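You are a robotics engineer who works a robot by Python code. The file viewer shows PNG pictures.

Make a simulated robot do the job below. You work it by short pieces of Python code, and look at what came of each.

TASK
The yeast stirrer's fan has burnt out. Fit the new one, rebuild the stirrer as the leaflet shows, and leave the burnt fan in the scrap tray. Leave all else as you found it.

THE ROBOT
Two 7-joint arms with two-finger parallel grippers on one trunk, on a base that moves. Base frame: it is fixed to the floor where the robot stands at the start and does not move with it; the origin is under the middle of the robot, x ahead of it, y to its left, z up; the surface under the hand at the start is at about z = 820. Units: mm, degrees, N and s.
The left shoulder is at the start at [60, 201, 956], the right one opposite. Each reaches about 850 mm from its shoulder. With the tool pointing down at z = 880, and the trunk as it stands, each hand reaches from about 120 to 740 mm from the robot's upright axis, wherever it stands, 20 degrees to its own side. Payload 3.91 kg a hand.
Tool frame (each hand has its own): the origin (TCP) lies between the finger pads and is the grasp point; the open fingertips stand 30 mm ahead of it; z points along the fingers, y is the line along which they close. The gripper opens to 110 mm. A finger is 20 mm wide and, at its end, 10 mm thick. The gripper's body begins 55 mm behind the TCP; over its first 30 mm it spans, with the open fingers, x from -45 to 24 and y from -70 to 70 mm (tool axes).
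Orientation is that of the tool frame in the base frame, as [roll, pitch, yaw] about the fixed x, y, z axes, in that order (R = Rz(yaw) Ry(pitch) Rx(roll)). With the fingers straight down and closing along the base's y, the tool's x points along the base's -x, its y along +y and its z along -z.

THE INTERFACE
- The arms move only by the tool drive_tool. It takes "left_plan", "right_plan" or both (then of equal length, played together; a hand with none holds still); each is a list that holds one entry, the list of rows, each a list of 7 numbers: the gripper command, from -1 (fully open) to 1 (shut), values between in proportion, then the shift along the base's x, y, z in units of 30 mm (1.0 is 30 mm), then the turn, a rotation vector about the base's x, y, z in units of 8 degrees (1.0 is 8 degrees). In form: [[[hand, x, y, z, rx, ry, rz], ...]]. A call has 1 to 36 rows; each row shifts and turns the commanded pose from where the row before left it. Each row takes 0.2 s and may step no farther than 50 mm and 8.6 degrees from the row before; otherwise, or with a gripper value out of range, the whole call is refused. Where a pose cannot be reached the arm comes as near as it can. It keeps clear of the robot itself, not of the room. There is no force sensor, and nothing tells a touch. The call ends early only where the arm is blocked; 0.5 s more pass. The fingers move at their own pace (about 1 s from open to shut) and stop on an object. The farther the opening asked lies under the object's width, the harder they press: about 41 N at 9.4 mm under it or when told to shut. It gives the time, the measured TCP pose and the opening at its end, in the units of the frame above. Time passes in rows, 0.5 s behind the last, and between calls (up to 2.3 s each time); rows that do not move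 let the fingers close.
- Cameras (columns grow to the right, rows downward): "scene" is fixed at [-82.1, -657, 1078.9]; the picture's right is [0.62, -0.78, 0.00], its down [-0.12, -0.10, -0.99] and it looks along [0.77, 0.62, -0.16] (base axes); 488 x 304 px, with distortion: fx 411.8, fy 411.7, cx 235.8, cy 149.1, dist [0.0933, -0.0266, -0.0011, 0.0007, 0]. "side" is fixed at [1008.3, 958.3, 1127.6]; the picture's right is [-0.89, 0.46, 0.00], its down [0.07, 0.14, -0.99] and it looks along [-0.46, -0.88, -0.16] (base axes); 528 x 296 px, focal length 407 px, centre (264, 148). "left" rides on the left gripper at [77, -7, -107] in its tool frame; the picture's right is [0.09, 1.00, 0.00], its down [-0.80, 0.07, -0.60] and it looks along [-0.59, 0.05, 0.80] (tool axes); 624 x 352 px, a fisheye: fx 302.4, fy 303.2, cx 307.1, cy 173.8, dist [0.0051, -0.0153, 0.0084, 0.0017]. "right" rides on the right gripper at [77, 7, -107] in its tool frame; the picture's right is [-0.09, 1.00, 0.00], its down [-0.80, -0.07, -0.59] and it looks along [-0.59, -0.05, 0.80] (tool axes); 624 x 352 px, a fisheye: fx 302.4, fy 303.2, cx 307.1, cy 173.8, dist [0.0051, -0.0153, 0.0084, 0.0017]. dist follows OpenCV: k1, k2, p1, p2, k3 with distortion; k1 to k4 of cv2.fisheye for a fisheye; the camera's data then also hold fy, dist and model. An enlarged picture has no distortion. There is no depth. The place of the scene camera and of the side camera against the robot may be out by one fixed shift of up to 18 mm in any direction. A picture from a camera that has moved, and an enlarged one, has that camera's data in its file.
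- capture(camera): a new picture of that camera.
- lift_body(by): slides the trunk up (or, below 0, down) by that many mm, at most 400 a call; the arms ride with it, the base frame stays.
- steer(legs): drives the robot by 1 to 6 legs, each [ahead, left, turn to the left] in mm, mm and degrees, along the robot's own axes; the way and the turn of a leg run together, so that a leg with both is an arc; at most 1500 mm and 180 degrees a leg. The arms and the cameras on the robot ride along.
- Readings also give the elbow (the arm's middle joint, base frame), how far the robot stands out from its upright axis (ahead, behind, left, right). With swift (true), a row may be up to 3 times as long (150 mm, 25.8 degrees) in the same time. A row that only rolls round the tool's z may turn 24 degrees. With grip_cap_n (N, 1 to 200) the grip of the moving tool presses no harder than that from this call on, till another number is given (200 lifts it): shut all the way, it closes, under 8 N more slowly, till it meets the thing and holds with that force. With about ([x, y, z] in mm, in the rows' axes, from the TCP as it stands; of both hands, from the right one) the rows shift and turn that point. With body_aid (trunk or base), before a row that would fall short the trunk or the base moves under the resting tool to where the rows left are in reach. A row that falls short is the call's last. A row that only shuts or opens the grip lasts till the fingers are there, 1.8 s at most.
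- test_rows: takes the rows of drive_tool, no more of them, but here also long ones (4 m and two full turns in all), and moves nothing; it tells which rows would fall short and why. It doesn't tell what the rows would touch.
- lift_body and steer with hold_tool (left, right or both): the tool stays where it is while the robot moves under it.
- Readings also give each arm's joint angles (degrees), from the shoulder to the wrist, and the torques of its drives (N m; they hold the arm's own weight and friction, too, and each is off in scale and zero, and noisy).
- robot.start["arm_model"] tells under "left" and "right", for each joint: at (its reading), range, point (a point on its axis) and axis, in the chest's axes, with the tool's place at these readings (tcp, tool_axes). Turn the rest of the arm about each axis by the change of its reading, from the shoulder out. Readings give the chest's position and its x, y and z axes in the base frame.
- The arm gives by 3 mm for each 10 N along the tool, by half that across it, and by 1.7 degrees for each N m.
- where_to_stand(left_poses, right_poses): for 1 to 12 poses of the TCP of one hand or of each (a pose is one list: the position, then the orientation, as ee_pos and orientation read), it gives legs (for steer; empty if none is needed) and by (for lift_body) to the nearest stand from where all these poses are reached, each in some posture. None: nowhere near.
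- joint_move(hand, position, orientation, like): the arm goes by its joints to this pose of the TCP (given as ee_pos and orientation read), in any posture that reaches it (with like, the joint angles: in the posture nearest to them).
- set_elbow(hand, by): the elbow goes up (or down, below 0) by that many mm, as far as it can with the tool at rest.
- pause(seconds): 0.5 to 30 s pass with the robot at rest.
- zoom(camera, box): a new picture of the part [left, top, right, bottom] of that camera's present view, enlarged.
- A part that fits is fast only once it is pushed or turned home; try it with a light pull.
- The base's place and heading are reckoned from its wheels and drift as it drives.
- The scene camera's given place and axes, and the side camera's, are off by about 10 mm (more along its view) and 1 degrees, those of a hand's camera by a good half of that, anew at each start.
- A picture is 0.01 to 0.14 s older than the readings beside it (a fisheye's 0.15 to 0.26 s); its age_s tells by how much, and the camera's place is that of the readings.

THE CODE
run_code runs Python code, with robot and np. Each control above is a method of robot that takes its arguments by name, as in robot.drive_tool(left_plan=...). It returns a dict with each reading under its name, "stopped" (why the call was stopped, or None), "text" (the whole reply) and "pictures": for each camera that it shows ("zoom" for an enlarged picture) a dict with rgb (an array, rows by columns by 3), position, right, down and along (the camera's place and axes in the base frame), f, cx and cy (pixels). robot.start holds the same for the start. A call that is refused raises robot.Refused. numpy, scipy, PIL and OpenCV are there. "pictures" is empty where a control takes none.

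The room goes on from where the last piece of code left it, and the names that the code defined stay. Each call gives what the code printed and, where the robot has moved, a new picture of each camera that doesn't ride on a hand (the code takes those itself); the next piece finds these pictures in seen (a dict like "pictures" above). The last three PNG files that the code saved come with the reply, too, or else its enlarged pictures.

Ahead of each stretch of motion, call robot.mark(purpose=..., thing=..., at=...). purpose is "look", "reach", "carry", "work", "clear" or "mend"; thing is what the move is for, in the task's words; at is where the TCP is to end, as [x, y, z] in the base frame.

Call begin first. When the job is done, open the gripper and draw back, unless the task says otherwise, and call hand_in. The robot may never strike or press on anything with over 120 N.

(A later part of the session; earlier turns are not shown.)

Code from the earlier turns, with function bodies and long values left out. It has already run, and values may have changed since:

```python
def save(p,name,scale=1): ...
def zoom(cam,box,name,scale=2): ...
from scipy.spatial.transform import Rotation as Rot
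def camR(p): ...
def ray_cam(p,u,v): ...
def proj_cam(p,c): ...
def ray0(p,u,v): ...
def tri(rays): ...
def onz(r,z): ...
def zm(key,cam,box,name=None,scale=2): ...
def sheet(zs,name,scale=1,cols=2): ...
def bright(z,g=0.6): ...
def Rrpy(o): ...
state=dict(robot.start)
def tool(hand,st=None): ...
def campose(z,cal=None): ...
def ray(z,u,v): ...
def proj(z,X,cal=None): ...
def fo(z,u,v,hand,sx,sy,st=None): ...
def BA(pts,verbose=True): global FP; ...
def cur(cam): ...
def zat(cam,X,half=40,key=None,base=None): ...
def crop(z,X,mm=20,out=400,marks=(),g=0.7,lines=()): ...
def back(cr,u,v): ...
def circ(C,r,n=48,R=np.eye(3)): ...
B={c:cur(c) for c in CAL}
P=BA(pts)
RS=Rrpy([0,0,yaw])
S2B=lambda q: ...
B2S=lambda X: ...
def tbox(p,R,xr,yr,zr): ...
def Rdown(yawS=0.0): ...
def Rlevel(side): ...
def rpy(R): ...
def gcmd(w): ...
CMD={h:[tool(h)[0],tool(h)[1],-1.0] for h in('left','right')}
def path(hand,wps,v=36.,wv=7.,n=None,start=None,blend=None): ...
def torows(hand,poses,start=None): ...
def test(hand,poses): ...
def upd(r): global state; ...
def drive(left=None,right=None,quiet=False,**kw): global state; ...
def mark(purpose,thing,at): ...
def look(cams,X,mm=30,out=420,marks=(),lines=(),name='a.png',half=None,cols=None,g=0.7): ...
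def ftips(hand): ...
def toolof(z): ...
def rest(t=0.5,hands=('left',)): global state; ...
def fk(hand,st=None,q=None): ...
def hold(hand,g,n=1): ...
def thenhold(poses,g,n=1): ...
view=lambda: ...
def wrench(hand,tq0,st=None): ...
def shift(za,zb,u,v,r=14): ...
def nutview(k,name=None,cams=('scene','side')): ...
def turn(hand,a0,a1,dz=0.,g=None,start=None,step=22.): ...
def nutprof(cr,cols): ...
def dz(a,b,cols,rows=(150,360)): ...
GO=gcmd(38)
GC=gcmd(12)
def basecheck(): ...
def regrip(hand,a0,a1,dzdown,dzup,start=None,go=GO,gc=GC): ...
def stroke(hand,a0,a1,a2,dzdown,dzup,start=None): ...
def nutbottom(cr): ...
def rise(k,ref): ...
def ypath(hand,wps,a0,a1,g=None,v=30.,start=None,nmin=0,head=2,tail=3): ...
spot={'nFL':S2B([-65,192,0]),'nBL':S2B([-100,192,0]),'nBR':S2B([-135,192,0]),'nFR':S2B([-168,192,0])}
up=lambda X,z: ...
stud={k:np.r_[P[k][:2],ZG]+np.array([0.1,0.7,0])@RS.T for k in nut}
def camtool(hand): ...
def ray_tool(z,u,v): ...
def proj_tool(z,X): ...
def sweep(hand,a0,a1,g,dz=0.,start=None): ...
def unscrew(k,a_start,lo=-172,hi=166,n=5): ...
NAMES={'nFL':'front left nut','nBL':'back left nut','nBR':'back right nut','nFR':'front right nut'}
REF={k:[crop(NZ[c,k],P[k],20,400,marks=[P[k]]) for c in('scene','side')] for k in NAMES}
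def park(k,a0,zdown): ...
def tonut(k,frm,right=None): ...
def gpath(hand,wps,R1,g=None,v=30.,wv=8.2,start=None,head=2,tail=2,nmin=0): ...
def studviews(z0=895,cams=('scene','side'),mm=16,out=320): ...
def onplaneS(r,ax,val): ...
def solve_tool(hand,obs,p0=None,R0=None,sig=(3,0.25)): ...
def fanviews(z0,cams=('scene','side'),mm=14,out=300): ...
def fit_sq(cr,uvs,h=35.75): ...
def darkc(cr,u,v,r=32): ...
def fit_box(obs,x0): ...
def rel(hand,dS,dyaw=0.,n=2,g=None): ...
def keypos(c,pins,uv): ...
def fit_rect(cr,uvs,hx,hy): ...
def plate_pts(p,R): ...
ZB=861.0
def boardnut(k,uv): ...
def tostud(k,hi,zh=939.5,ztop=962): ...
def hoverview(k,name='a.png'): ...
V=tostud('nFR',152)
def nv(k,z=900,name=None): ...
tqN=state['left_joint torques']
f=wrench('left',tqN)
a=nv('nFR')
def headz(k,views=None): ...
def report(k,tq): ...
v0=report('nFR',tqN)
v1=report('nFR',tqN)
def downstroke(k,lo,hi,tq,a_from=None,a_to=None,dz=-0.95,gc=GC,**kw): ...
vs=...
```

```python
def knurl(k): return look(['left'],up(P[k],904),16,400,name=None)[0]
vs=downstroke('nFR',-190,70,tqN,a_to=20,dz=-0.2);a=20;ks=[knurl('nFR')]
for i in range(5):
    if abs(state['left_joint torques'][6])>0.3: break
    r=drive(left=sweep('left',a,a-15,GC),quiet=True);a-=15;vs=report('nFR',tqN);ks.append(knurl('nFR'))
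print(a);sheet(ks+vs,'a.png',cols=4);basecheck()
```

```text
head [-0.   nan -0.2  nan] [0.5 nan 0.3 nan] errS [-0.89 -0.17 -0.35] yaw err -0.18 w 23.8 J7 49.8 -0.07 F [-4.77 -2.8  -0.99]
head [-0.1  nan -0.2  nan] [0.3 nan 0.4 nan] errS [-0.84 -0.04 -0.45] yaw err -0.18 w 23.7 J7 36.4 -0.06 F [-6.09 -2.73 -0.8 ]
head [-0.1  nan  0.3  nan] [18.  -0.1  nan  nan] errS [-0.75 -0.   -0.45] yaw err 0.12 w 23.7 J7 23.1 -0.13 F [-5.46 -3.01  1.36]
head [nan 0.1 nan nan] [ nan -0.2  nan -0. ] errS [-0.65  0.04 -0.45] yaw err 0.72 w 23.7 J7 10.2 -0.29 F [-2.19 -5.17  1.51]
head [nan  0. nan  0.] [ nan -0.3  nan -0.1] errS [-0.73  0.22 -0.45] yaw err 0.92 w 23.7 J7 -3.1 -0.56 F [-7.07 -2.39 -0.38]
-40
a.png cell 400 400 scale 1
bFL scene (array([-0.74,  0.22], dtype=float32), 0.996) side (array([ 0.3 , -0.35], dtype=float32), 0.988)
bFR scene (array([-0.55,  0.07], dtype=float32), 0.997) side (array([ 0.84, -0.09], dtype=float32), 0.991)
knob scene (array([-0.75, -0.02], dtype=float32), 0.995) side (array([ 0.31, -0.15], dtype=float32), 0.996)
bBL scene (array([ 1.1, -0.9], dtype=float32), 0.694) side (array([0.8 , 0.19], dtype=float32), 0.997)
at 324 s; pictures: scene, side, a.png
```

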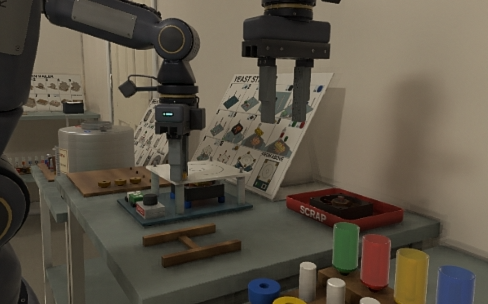

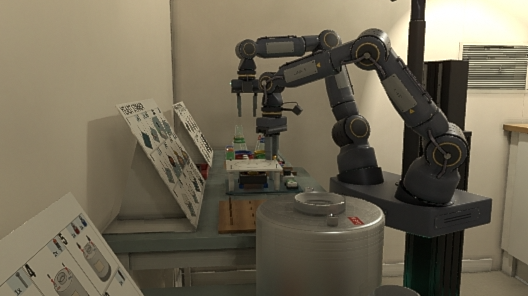

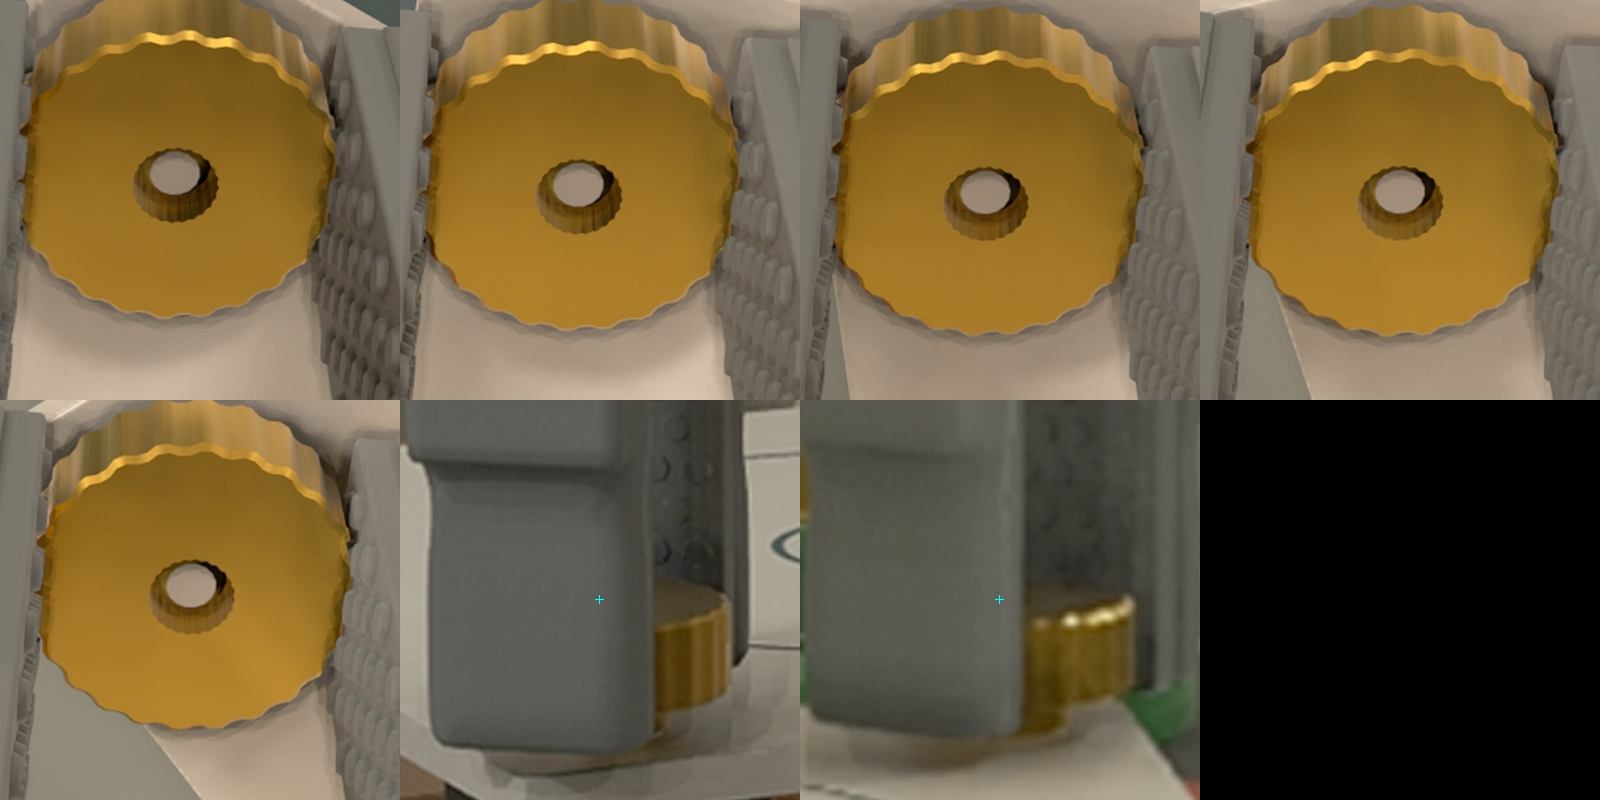

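```python
def pullcheck(k):
    tq=state['left_joint torques'];r=drive(left=rel('left',[0,0,3],0.8,n=2),quiet=True);return report(k,tq)
def fetch(k,frm,a):
    mark('reach',NAMES[k],up(spot[k],ZB))
    pz=hold('left',GO);s0=B2S(CMD['left'][0]);s1=B2S(spot[k])
    wps=[up(CMD['left'][0],946),up(S2B([35,-15,0]),956)] if frm=='nBR' else [up(CMD['left'][0],958)]
    pz+=ypath('left',wps+[up(S2B([s1[0]*0.8+s0[0]*0.2,135,0]),955),up(spot[k],905),up(spot[k],ZB)],a,0,head=2,tail=2,start=pz[-1])
    t=robot.test_rows(left_plan=[torows('left',pz)])
    if 'every row' not in t['text']: print(t['text']);return
    r=drive(left=pz)
    return look(['left','scene'],up(spot[k],836),22,400,marks=[up(spot[k],839.3)],name=None)
v=pullcheck('nFR')
G1=fetch('nBL','nFR',-39.2)
sheet(G1+REF['nFR']+nutview('nFR'),'a.png',cols=2)
```

```text
head [nan  0. nan  0.] [ nan -0.2  nan -0.1] errS [-0.69  0.13 -3.45] yaw err 0.02 w 23.7 J7 -3.1 -0.14 F [ 3.91 -2.84  6.58]
left t 329.6 S [-98.88 192.77 860.9 ] errS [ 1.12  0.77 -0.1 ] rotS [-0.1  -0.    0.22] w 37.8 
  q [-19.8, 36.0, -4.6, 94.1, -19.7, 57.3, 6.4] tq [-4.5, -12.33, 1.57, -4.58, -0.02, -0.15, 0.06]
a.png cell 400 400 scale 1
at 330 s; pictures: scene, side, a.png
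```

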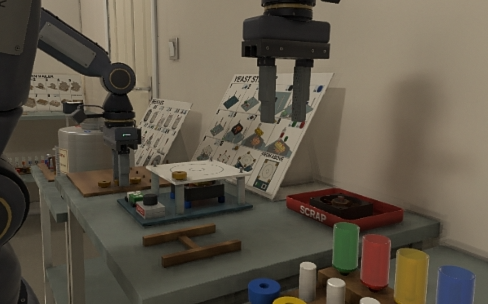

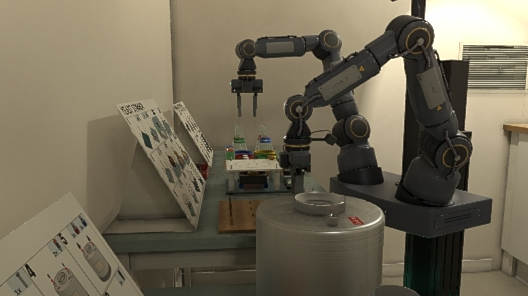

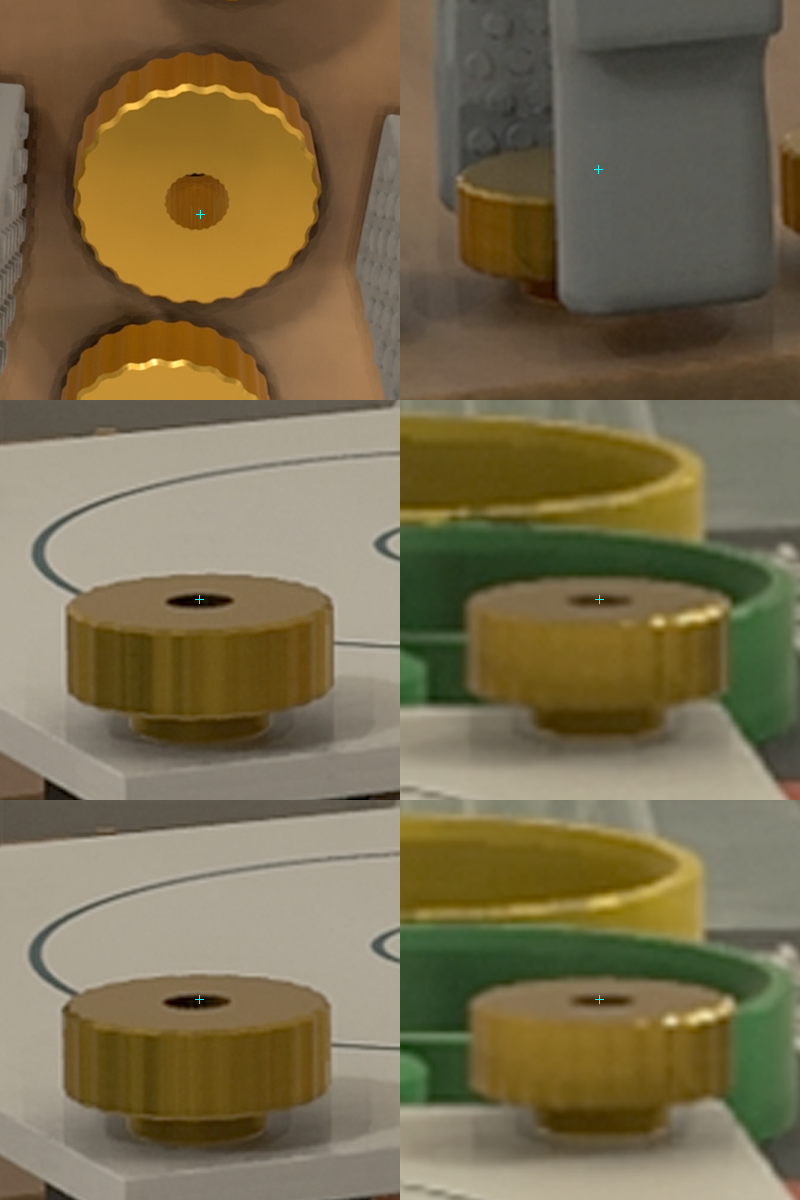

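```python
e=onz(ray_tool(*back(G1[0],197,202)),21.7);print(e)
V=tostud('nBL',166)
```

```text
[ 1.7  -0.35 21.7 ]
left t 335.4 S [ 64.82  63.39 939.9 ] errS [ 0.86 -1.06  0.4 ] rotS [ 0.05  0.19 -0.18] w 23.1 
  q [-40.6, 67.9, -32.6, 35.1, 11.7, 90.0, 167.9] tq [-5.56, -18.8, -1.15, -6.08, -0.05, -0.17, -0.01]
a.png cell 640 640 scale 1
at 335 s; pictures: scene, side, a.png
```

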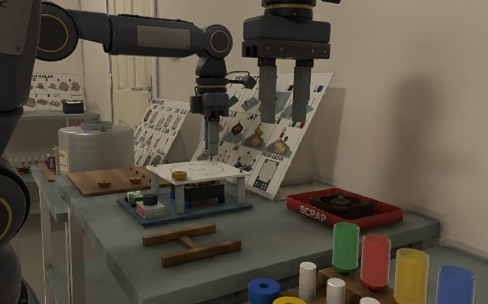

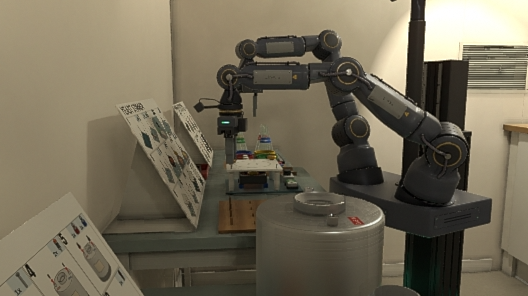

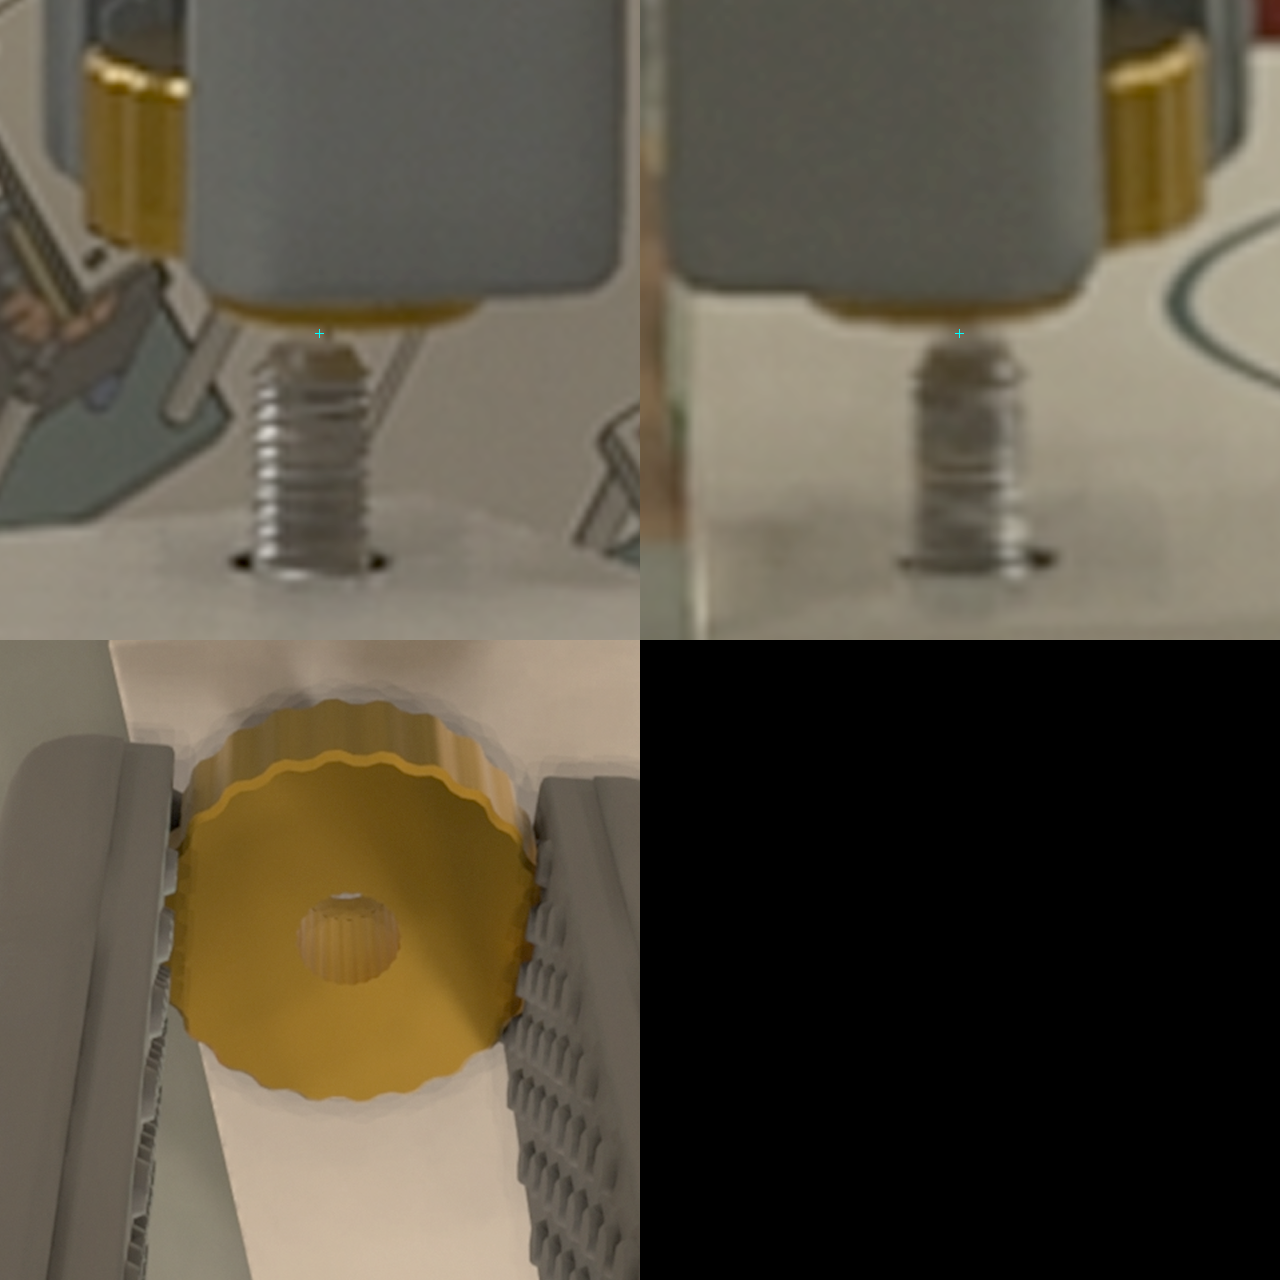

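```python
def offs(k,ds,dd):
    """ds,dd: nut minus stud in mm along the scene's and the side camera's right -> offset in the stirrer's axes"""
    A=[]
    for c in('scene','side'):
        o,_=campose(B[c]);d=B2S(P[k])-B2S(o);d=d[:2]/np.linalg.norm(d[:2]);A.append([d[1],-d[0]])
    return np.linalg.solve(np.array(A),[ds,dd])
print(offs('nBL',1.85,-1.13),'in hand',onz(ray_tool(*back(V[2],349,298)),21.7+0.8))
r=drive(left=rel('left',[-1.15,1.5,0],n=1));V=hoverview('nBL')
```

```text
[ 1.1  -1.91] in hand [ 0.35  0.19 22.5 ]
left t 335.9 S [ 62.89  64.99 939.4 ] errS [ 0.08 -0.96 -0.1 ] rotS [ 0.05  0.19 -0.28] w 23.1 
  q [-40.6, 67.5, -32.6, 35.8, 11.6, 89.7, 167.6] tq [-5.16, -18.1, -1.22, -6.02, -0.02, -0.14, -0.02]
a.png cell 640 640 scale 1
at 336 s; pictures: scene, side, a.png
```

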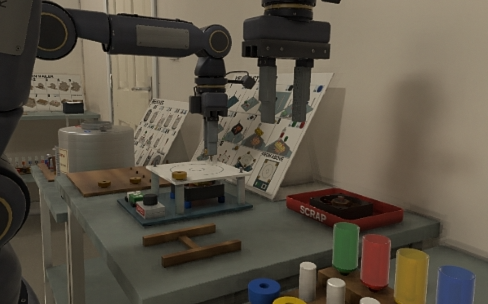

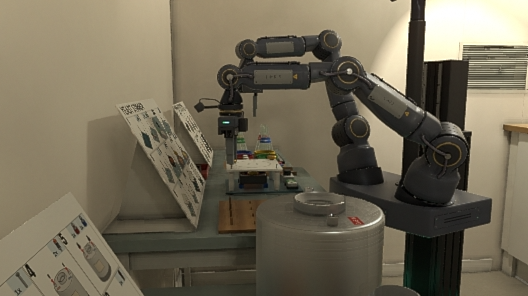

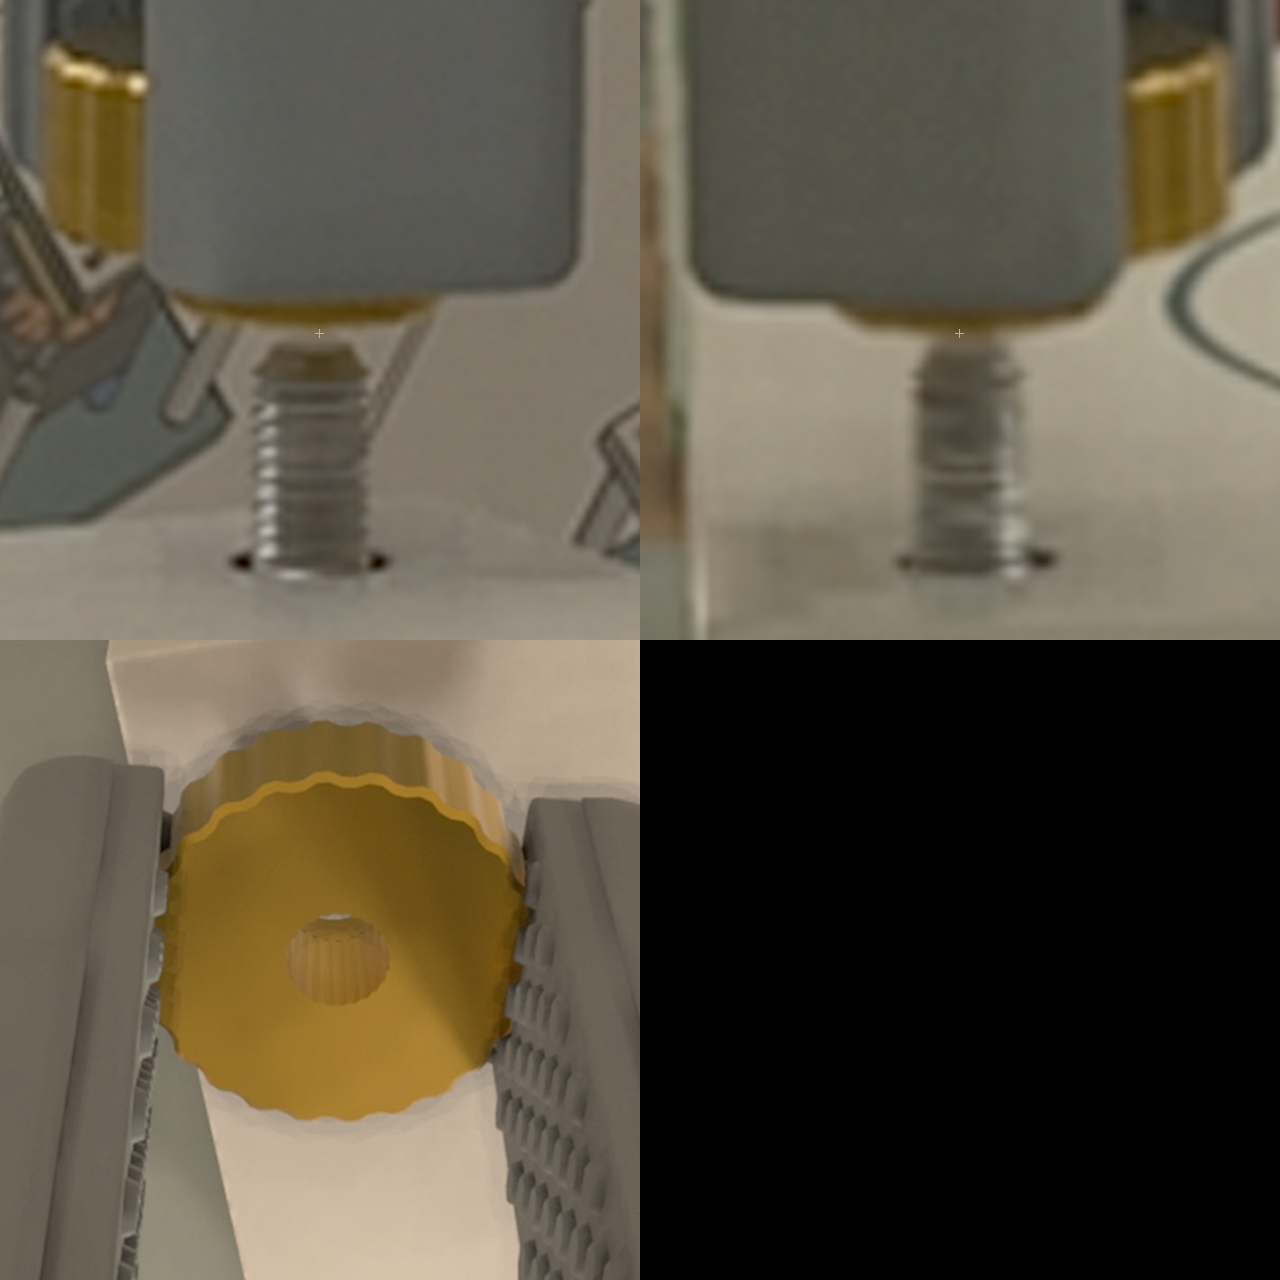

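```python
def screw(k,lo,hi,drop,lat=(0,0),fin=70):
    tq=state['left_joint torques'];mark('work',NAMES[k],up(stud[k],925))
    r=drive(left=rel('left',[0,0,-5.5],n=3),quiet=True);f=wrench('left',tq);a=nv(k);print('entered',f[:3])
    if f[2]<-4.5: sheet(a,'a.png',cols=2);return False
    r=drive(left=rel('left',[0,0,-(drop-5.5)],n=2),quiet=True);vs=report(k,tq)
    p,R,g=CMD['left'];st=(p+np.r_[lat,0]@RS.T,R,g)
    r=drive(left=sweep('left',hi,lo,GC,-1.3,start=st),quiet=True);vs+=report(k,tq)
    return tq,vs
def rundown(k,lo,hi,tq,fin=70):
    vs=[]
    for i in range(3): vs=downstroke(k,lo,hi,tq)
    a=fin-(1445-4*(hi-lo))
    vs=downstroke(k,lo,fin,tq,a_to=a,dz=-0.2)
    for i in range(8):
        t=abs(state['left_joint torques'][6])
        if t>0.48: break
        st=25 if t<0.18 else (15 if t<0.33 else 9)
        r=drive(left=sweep('left',a,a-st,GC),quiet=True);a-=st;vs=report(k,tq)
    print('yaw',a,'total',4*(hi-lo)+fin-a);return a,vs
out=screw('nBL',-172,166,9.9,lat=(0.5,-0.7))
if out: tqN,vs=out;sheet(REF['nBL']+vs,'a.png',cols=2)
```

```text
entered [ 0.08 -0.45 -0.14]
head [3.8 nan nan nan] [nan 3.8 nan nan] errS [ 0.45 -0.81 -0.6 ] yaw err -0.28 w 23.1 J7 167.4 0.03 F [ 2.35  0.56 -2.1 ]
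head [2.8 nan 2.8 nan] [3.4 nan 3.5 nan] errS [-0.1  -0.24  0.3 ] yaw err -0.08 w 23.1 J7 -155.1 0.02 F [-4.94 -0.2  -1.72]
a.png cell 400 400 scale 1
at 341 s; pictures: scene, side, a.png
```

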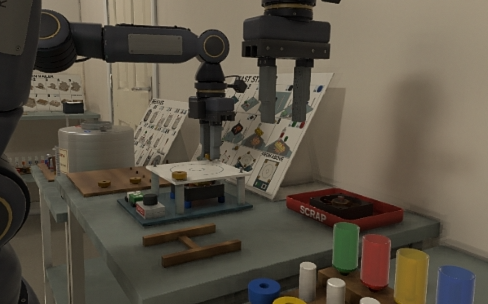

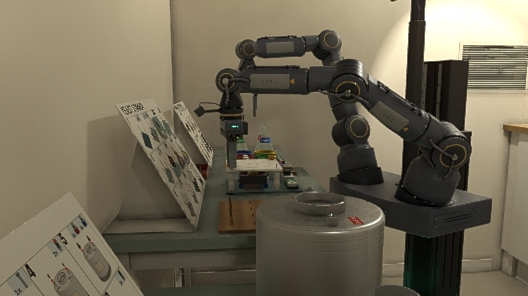

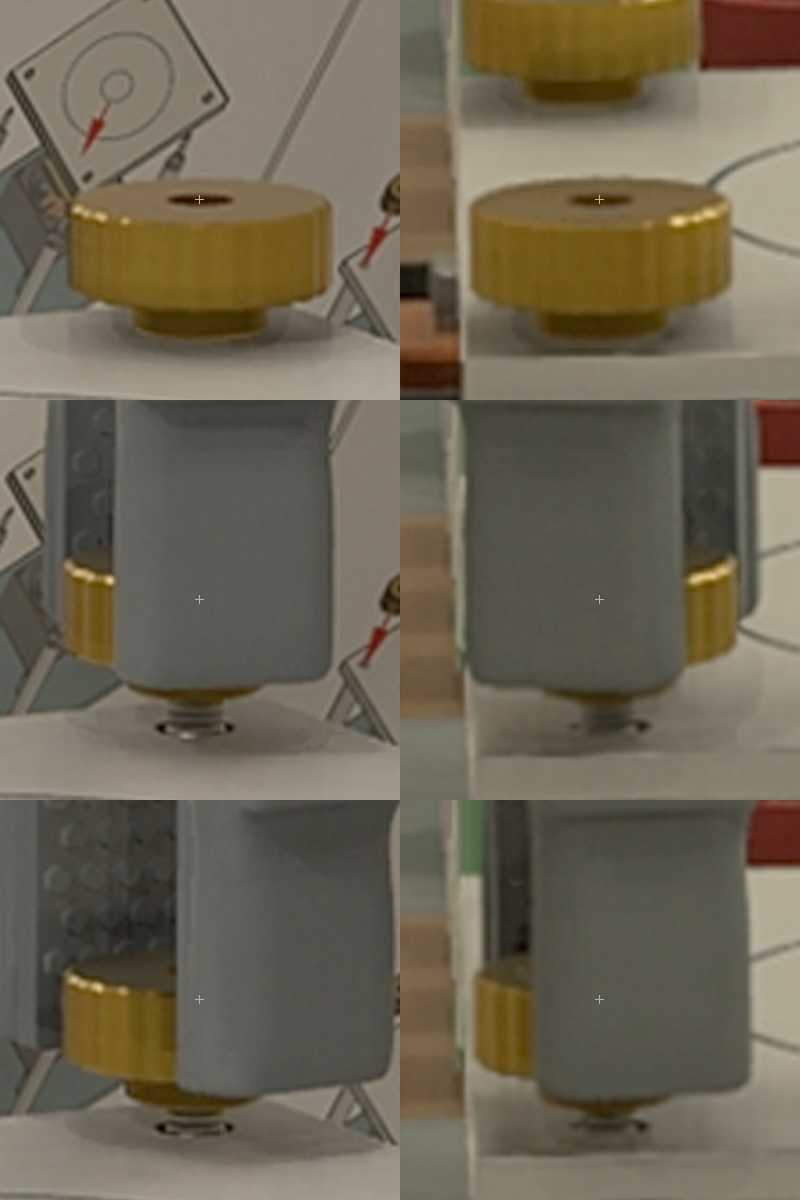

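```python
def rundown(k,lo,hi,tq,h,fin=70):
    rem=h*360-3*(hi-lo);last=lo+max(0,-rem)
    for i in range(3): vs=downstroke(k,lo,hi,tq,a_to=lo if i<2 else last)
    t=abs(state['left_joint torques'][6]);a=last;tot=0
    if t<0.48:
        st=float(np.clip(rem-10,25,90)) if t<0.18 else (15 if t<0.33 else 9);a=fin-st;tot=st
        vs=downstroke(k,lo,fin,tq,a_from=last,a_to=a,dz=-0.2)
        for i in range(8):
            t=abs(state['left_joint torques'][6])
            if t>0.48: break
            st=25 if t<0.18 else (15 if t<0.33 else 9)
            r=drive(left=sweep('left',a,a-st,GC),quiet=True);a-=st;tot+=st;vs=report(k,tq)
    print('yaw',a,'last stroke',tot);return a,vs
aN,vs=rundown('nBL',-172,166,tqN,2.85)
sheet(REF['nBL']+vs,'a.png',cols=2);basecheck()
```

```text
head [1.9 nan 1.8 nan] [2.3 nan 2.4 nan] errS [-0.27 -0.09 -0.75] yaw err -0.08 w 24.7 J7 -155.2 0.07 F [-2.37 -0.89  1.35]
head [ 1. nan  1. nan] [1.4 nan 2.4 nan] errS [ 1.64 -0.84 -0.1 ] yaw err -0.28 w 23.0 J7 -155.2 0.02 F [-10.41   0.72   3.35]
head [-0.   nan -0.1  nan] [0.5 nan 0.8 nan] errS [ 1.98 -0.06 -2.35] yaw err -0.08 w 24.8 J7 -154.6 0.0 F [-9.91 -0.08  3.13]
head [-0.1  nan -0.3  nan] [0.4 nan 0.2 nan] errS [ 0.49 -0.11  0.75] yaw err -0.08 w 22.7 J7 52.9 -0.01 F [-1.34  1.05 -1.7 ]
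head [-0.3  nan -0.5  nan] [0.3 nan 0.2 nan] errS [0.25 0.22 0.75] yaw err 0.32 w 22.7 J7 29.3 -0.05 F [-3.18  1.2  -2.34]
head [-0.3  nan -0.4  nan] [0.9 nan nan nan] errS [-0.19  0.26 -0.95] yaw err 0.32 w 22.7 J7 5.5 -0.03 F [ 2.41 -1.03 -1.58]
head [nan 0.4 nan nan] [ nan -0.5  nan -0.5] errS [-0.12  0.61 -1.05] yaw err 0.42 w 22.7 J7 -18.2 -0.25 F [-1.71  0.3  -2.16]
head [nan 0.4 nan 0.1] [ nan -0.5  nan -0.5] errS [ 0.07  0.69 -1.05] yaw err 1.02 w 22.7 J7 -31.9 -0.37 F [ 0.57 -0.59 -2.67]
head [nan 0.4 nan 0.1] [ nan -0.6  nan -0.9] errS [ 0.16  0.72 -1.05] yaw err 1.02 w 22.8 J7 -40.6 -0.54 F [-1.73 -2.14 -2.7 ]
yaw -54.0 last stroke 124.0
a.png cell 400 400 scale 1
bFL scene (array([-1.22,  0.39], dtype=float32), 0.902) side (array([ 0.61, -0.44], dtype=float32), 0.987)
bFR scene (array([-0.46,  0.04], dtype=float32), 0.997) side (array([ 0.99, -0.17], dtype=float32), 0.979)
knob scene (array([-0.49, -0.05], dtype=float32), 0.994) side (array([ 0.53, -0.1 ], dtype=float32), 0.993)
bBL scene (array([ 0.71, -0.99], dtype=float32), 0.72) side (array([1.48, 0.18], dtype=float32), 0.995)
at 374 s; pictures: scene, side, a.png
```

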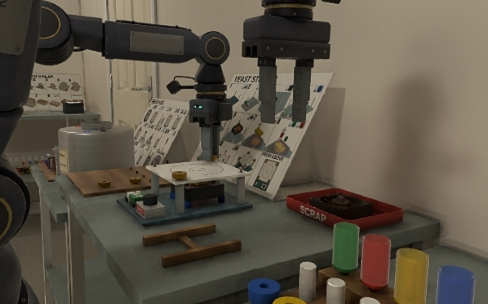

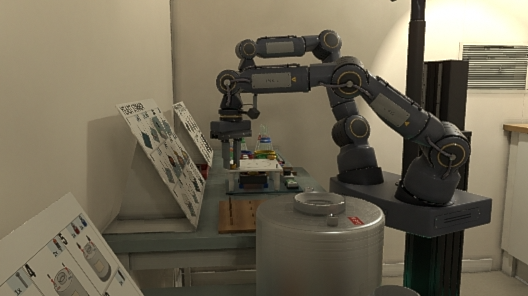

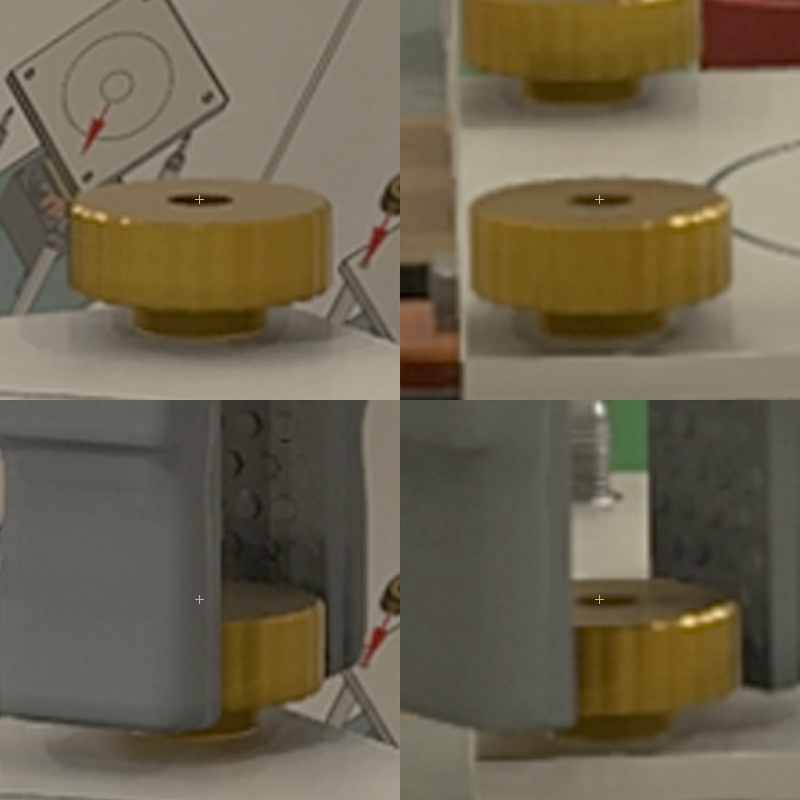

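```python
v=pullcheck('nBL')
G1=fetch('nFL','nBL',aN+0.8)
sheet(G1+REF['nBL']+nutview('nBL'),'b.png',cols=2)
```

```text
head [nan 0.4 nan 0.1] [ nan -0.5  nan -0.8] errS [ 0.16  0.72 -4.05] yaw err 0.02 w 22.8 J7 -40.6 0.03 F [ 2.75 -1.55  6.98]
left t 378.2 S [-65.36 192.07 860.8 ] errS [-0.36  0.07 -0.2 ] rotS [-0.1  -0.    0.02] w 38.3 
  q [-23.8, 41.4, -10.5, 86.1, -14.2, 59.2, 1.8] tq [-4.37, -13.33, 1.16, -5.14, 0.01, -0.11, -0.04]
b.png cell 400 400 scale 1
at 378 s; pictures: scene, side, b.png
```

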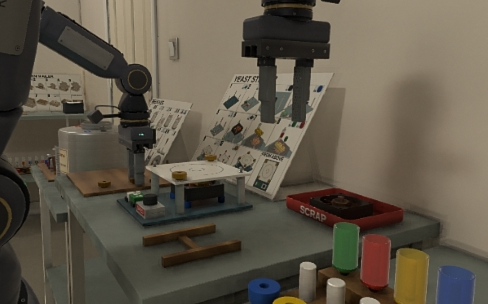

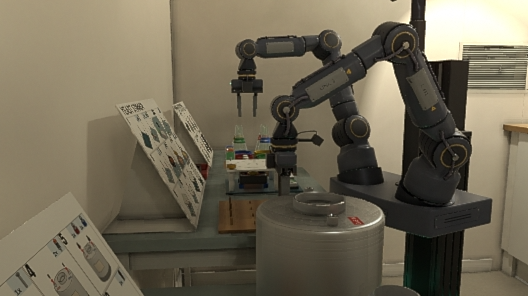

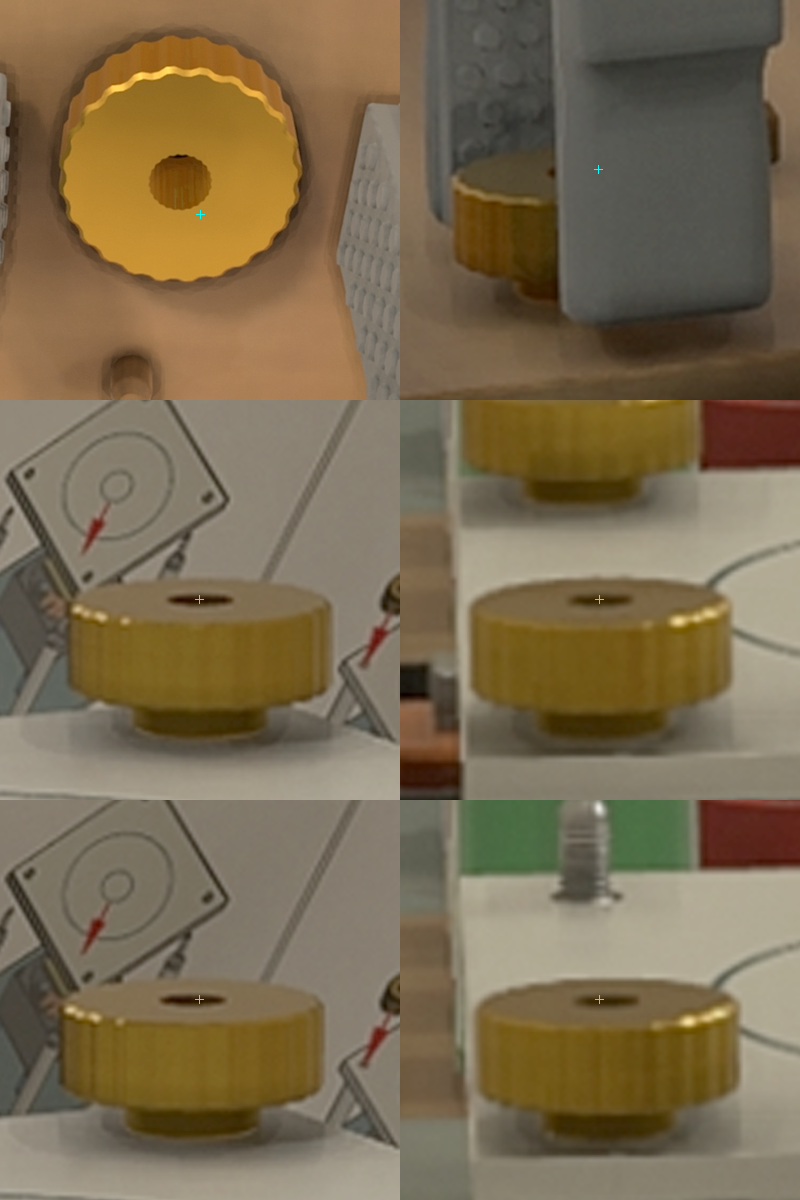

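```python
e=onz(ray_tool(*back(G1[0],180,182)),21.3);print(e)
if abs(e[0])>1.2: r=drive(left=rel('left',[-e[0]*0.8,0,0],n=1))
stud['nFL']=stud['nFL']+np.array([-0.7,0.1,0])@RS.T
V=tostud('nFL',165)
```

```text
[ 2.77 -0.32 21.3 ]
left t 378.8 S [-66.94 191.99 861.3 ] errS [ 0.28 -0.01  0.3 ] rotS [-0.1  -0.1  -0.08] w 38.3 
  q [-23.8, 41.0, -10.5, 86.6, -14.3, 59.1, 1.9] tq [-4.5, -13.44, 1.01, -5.17, -0.01, -0.12, 0.04]
left t 384.5 S [-64.48  64.74 938.5 ] errS [ 0.12 -0.07 -1.  ] rotS [ 0.05  0.19 -0.08] w 23.2 
  q [-61.0, 48.8, -46.0, 79.6, 15.3, 71.9, 161.4] tq [-3.4, -12.13, -1.84, -5.65, 0.04, -0.18, -0.02]
a.png cell 640 640 scale 1
at 385 s; pictures: scene, side, a.png
```

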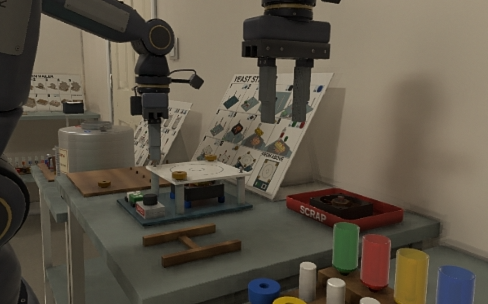

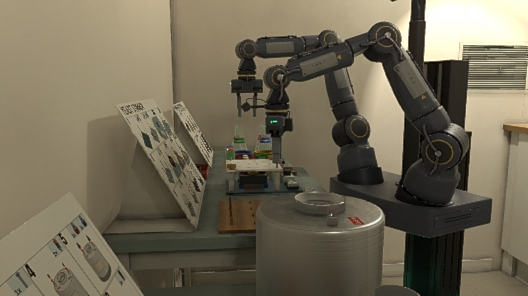

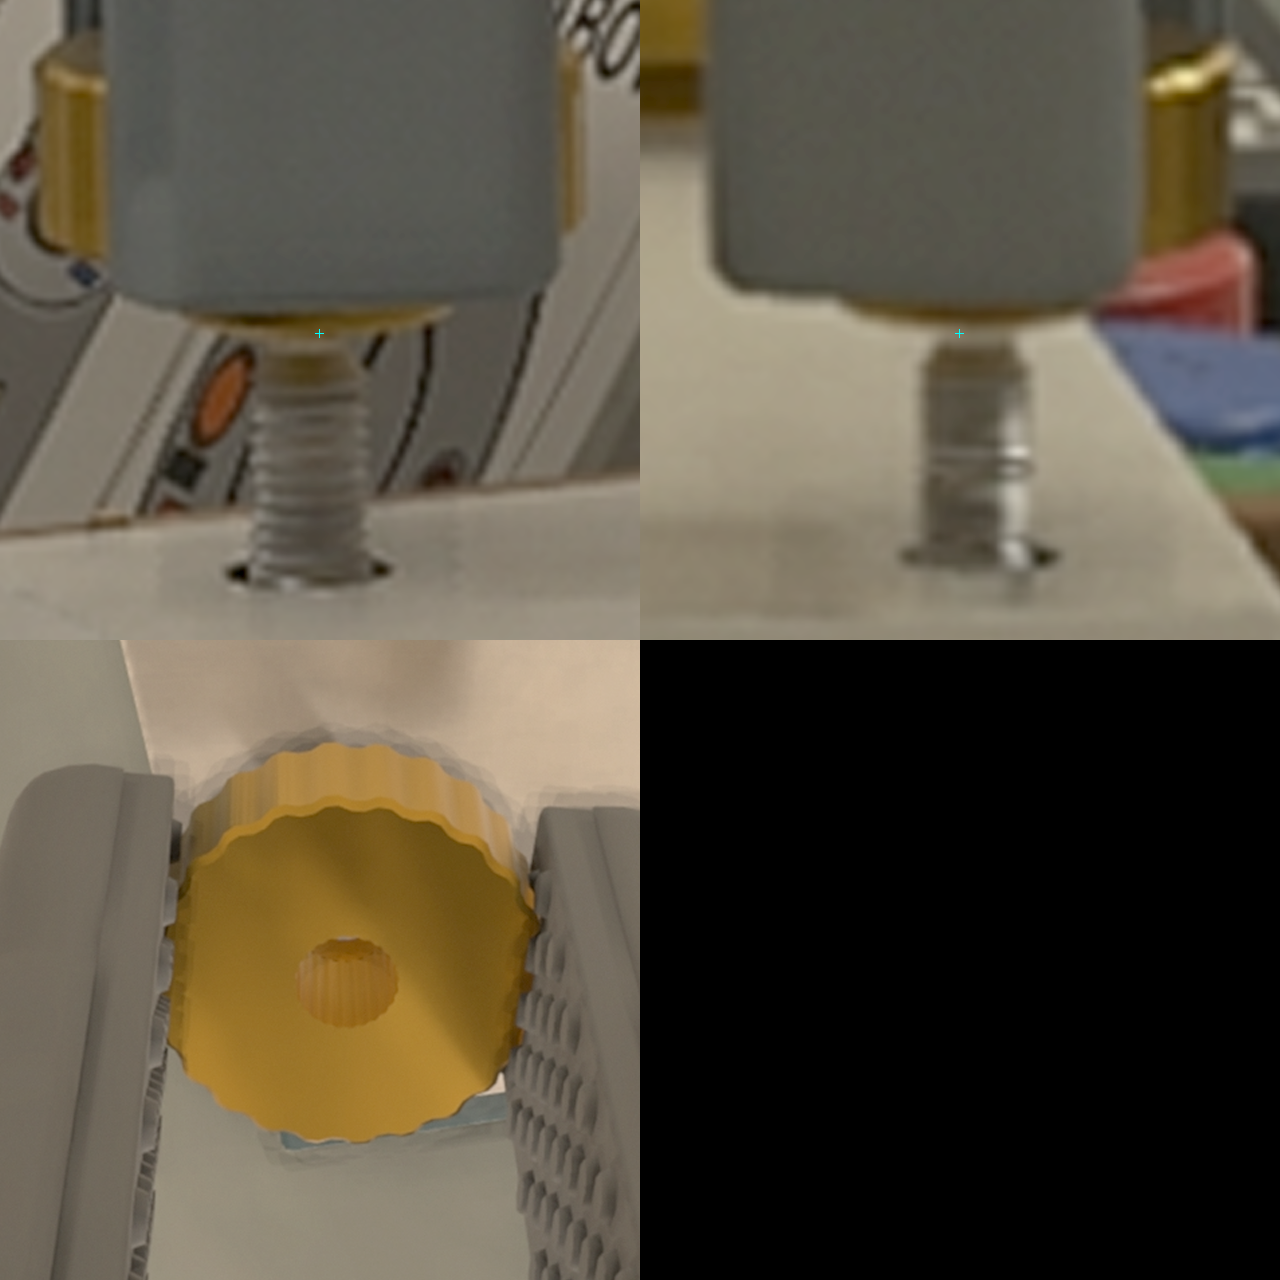

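```python
print(offs('nFL',0.25,-0.4),'in hand',onz(ray_tool(*back(V[2],347,343)),22))
out=screw('nFL',-175,165,9.5)
if out: tqN,vs=out;sheet(REF['nFL']+vs,'a.png',cols=2)
```

```text
[0.48 0.63] in hand [-0.52  0.16 22.  ]
entered [-1.1  -1.72  0.39]
head [4.1 nan nan nan] [nan  4. nan nan] errS [ 0.98  0.48 -0.7 ] yaw err 0.22 w 23.2 J7 161.5 -0.04 F [ 0.11 -0.3  -0.32]
head [2.8 nan 0.8 nan] [3.5 nan 3.6 nan] errS [1.07 0.52 0.2 ] yaw err 0.02 w 23.2 J7 -141.2 -0.04 F [-6.96 -1.34  3.  ]
a.png cell 400 400 scale 1
at 390 s; pictures: scene, side, a.png
```

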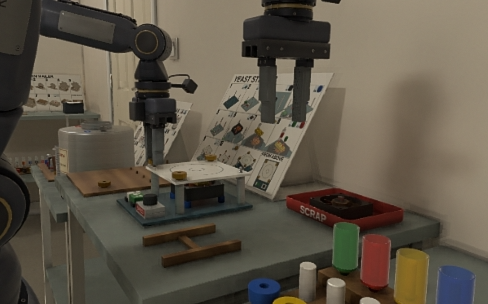

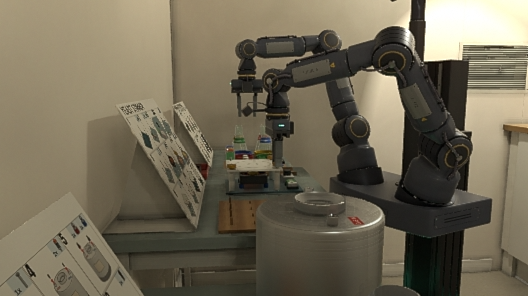

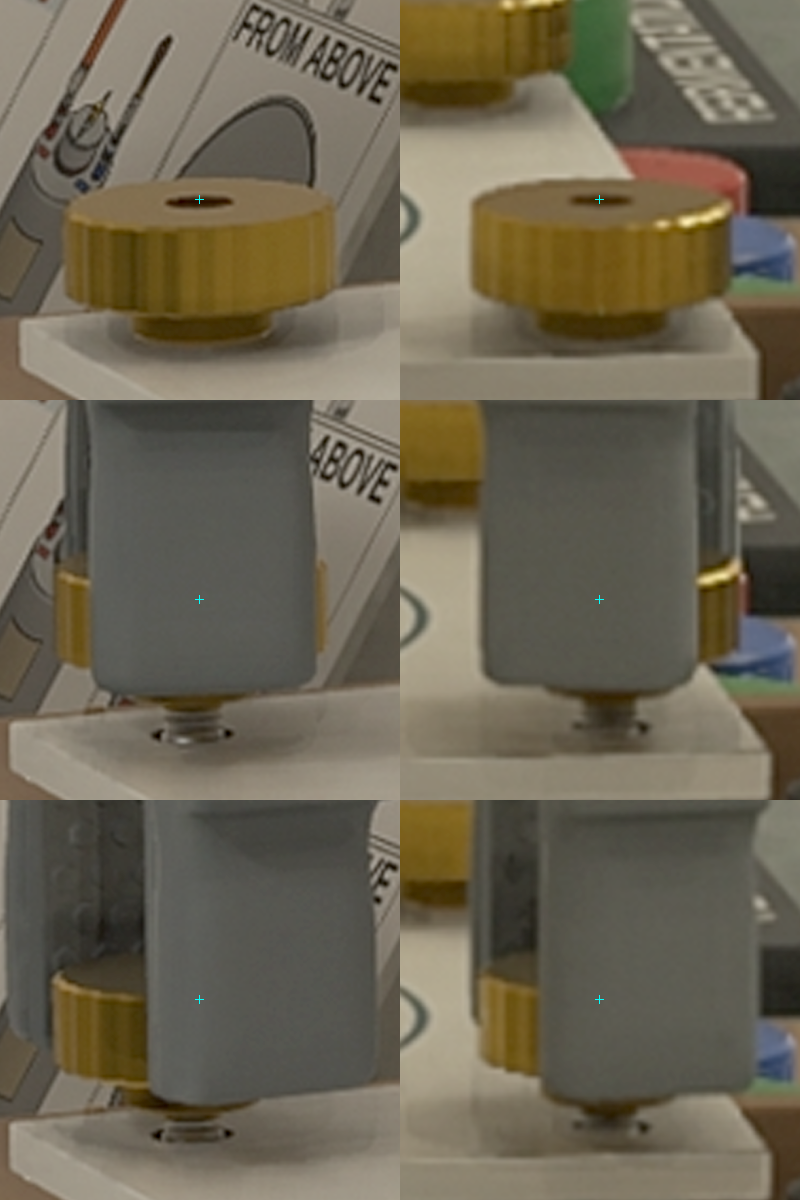

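```python
def rundown(k,lo,hi,tq,fin=85):
    for i in range(3): vs=downstroke(k,lo,hi,tq)
    tot=1460-4*(hi-lo);a=fin-tot
    vs=downstroke(k,lo,fin,tq,a_to=a,dz=-0.2)
    for i in range(8):
        t=abs(state['left_joint torques'][6])
        if t>0.48: break
        st=float(np.clip((0.58-t)/0.016,7,24))
        r=drive(left=sweep('left',a,a-st,GC),quiet=True);a-=st;tot+=st;vs=report(k,tq)
    print('yaw',a,'total',tot+4*(hi-lo));return a,vs
aN,vs=rundown('nFL',-175,165,tqN)
sheet(REF['nFL']+vs,'a.png',cols=2);basecheck()
```

```text
head [1.8 nan 0.1 nan] [2.6 nan 2.5 nan] errS [ 0.1  -1.37 -0.55] yaw err -0.18 w 24.7 J7 -141.3 -0.04 F [-7.17 -1.45  8.25]
head [ 0.9  nan -0.1  nan] [1.8 nan 1.6 nan] errS [-0.62 -0.9  -2.2 ] yaw err -0.08 w 22.7 J7 -141.1 -0.03 F [-4.83 -2.21  8.28]
head [-0.1  nan -1.9  nan] [0.6 nan 0.7 nan] errS [-0.62 -0.9  -2.75] yaw err -0.48 w 24.9 J7 -141.3 -0.03 F [-3.37 -2.39  5.54]
head [ 0. nan nan nan] [ nan -0.3  nan  nan] errS [-0.08 -0.91 -2.35] yaw err -0.08 w 24.6 J7 4.7 -0.16 F [-2.85 -1.92  3.65]
head [nan 0.4 nan 0.1] [ nan -0.4  nan -1. ] errS [-0.05 -1.   -2.05] yaw err 0.62 w 23.2 J7 -16.2 -0.31 F [-2.25 -4.98  3.62]
head [nan 0.4 nan 0.1] [ nan -0.4  nan -0.9] errS [ 0.52  0.84 -0.35] yaw err 0.9 w 23.3 J7 -32.3 -0.58 F [-5.05 -4.34  4.67]
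yaw -55.875 total 1500.875
a.png cell 400 400 scale 1
bFL scene (array([-1.76,  0.11], dtype=float32), 0.988) side (array([ 0.78, -0.25], dtype=float32), 0.986)
bFR scene (array([-0.44,  0.13], dtype=float32), 0.995) side (array([ 1.12, -0.11], dtype=float32), 0.992)
knob scene (array([-0.87,  0.12], dtype=float32), 0.994) side (array([ 0.56, -0.17], dtype=float32), 0.996)
bBL scene (array([ 0.36, -0.96], dtype=float32), 0.692) side (array([1.8, 0.3], dtype=float32), 0.991)
at 421 s; pictures: scene, side, a.png
```

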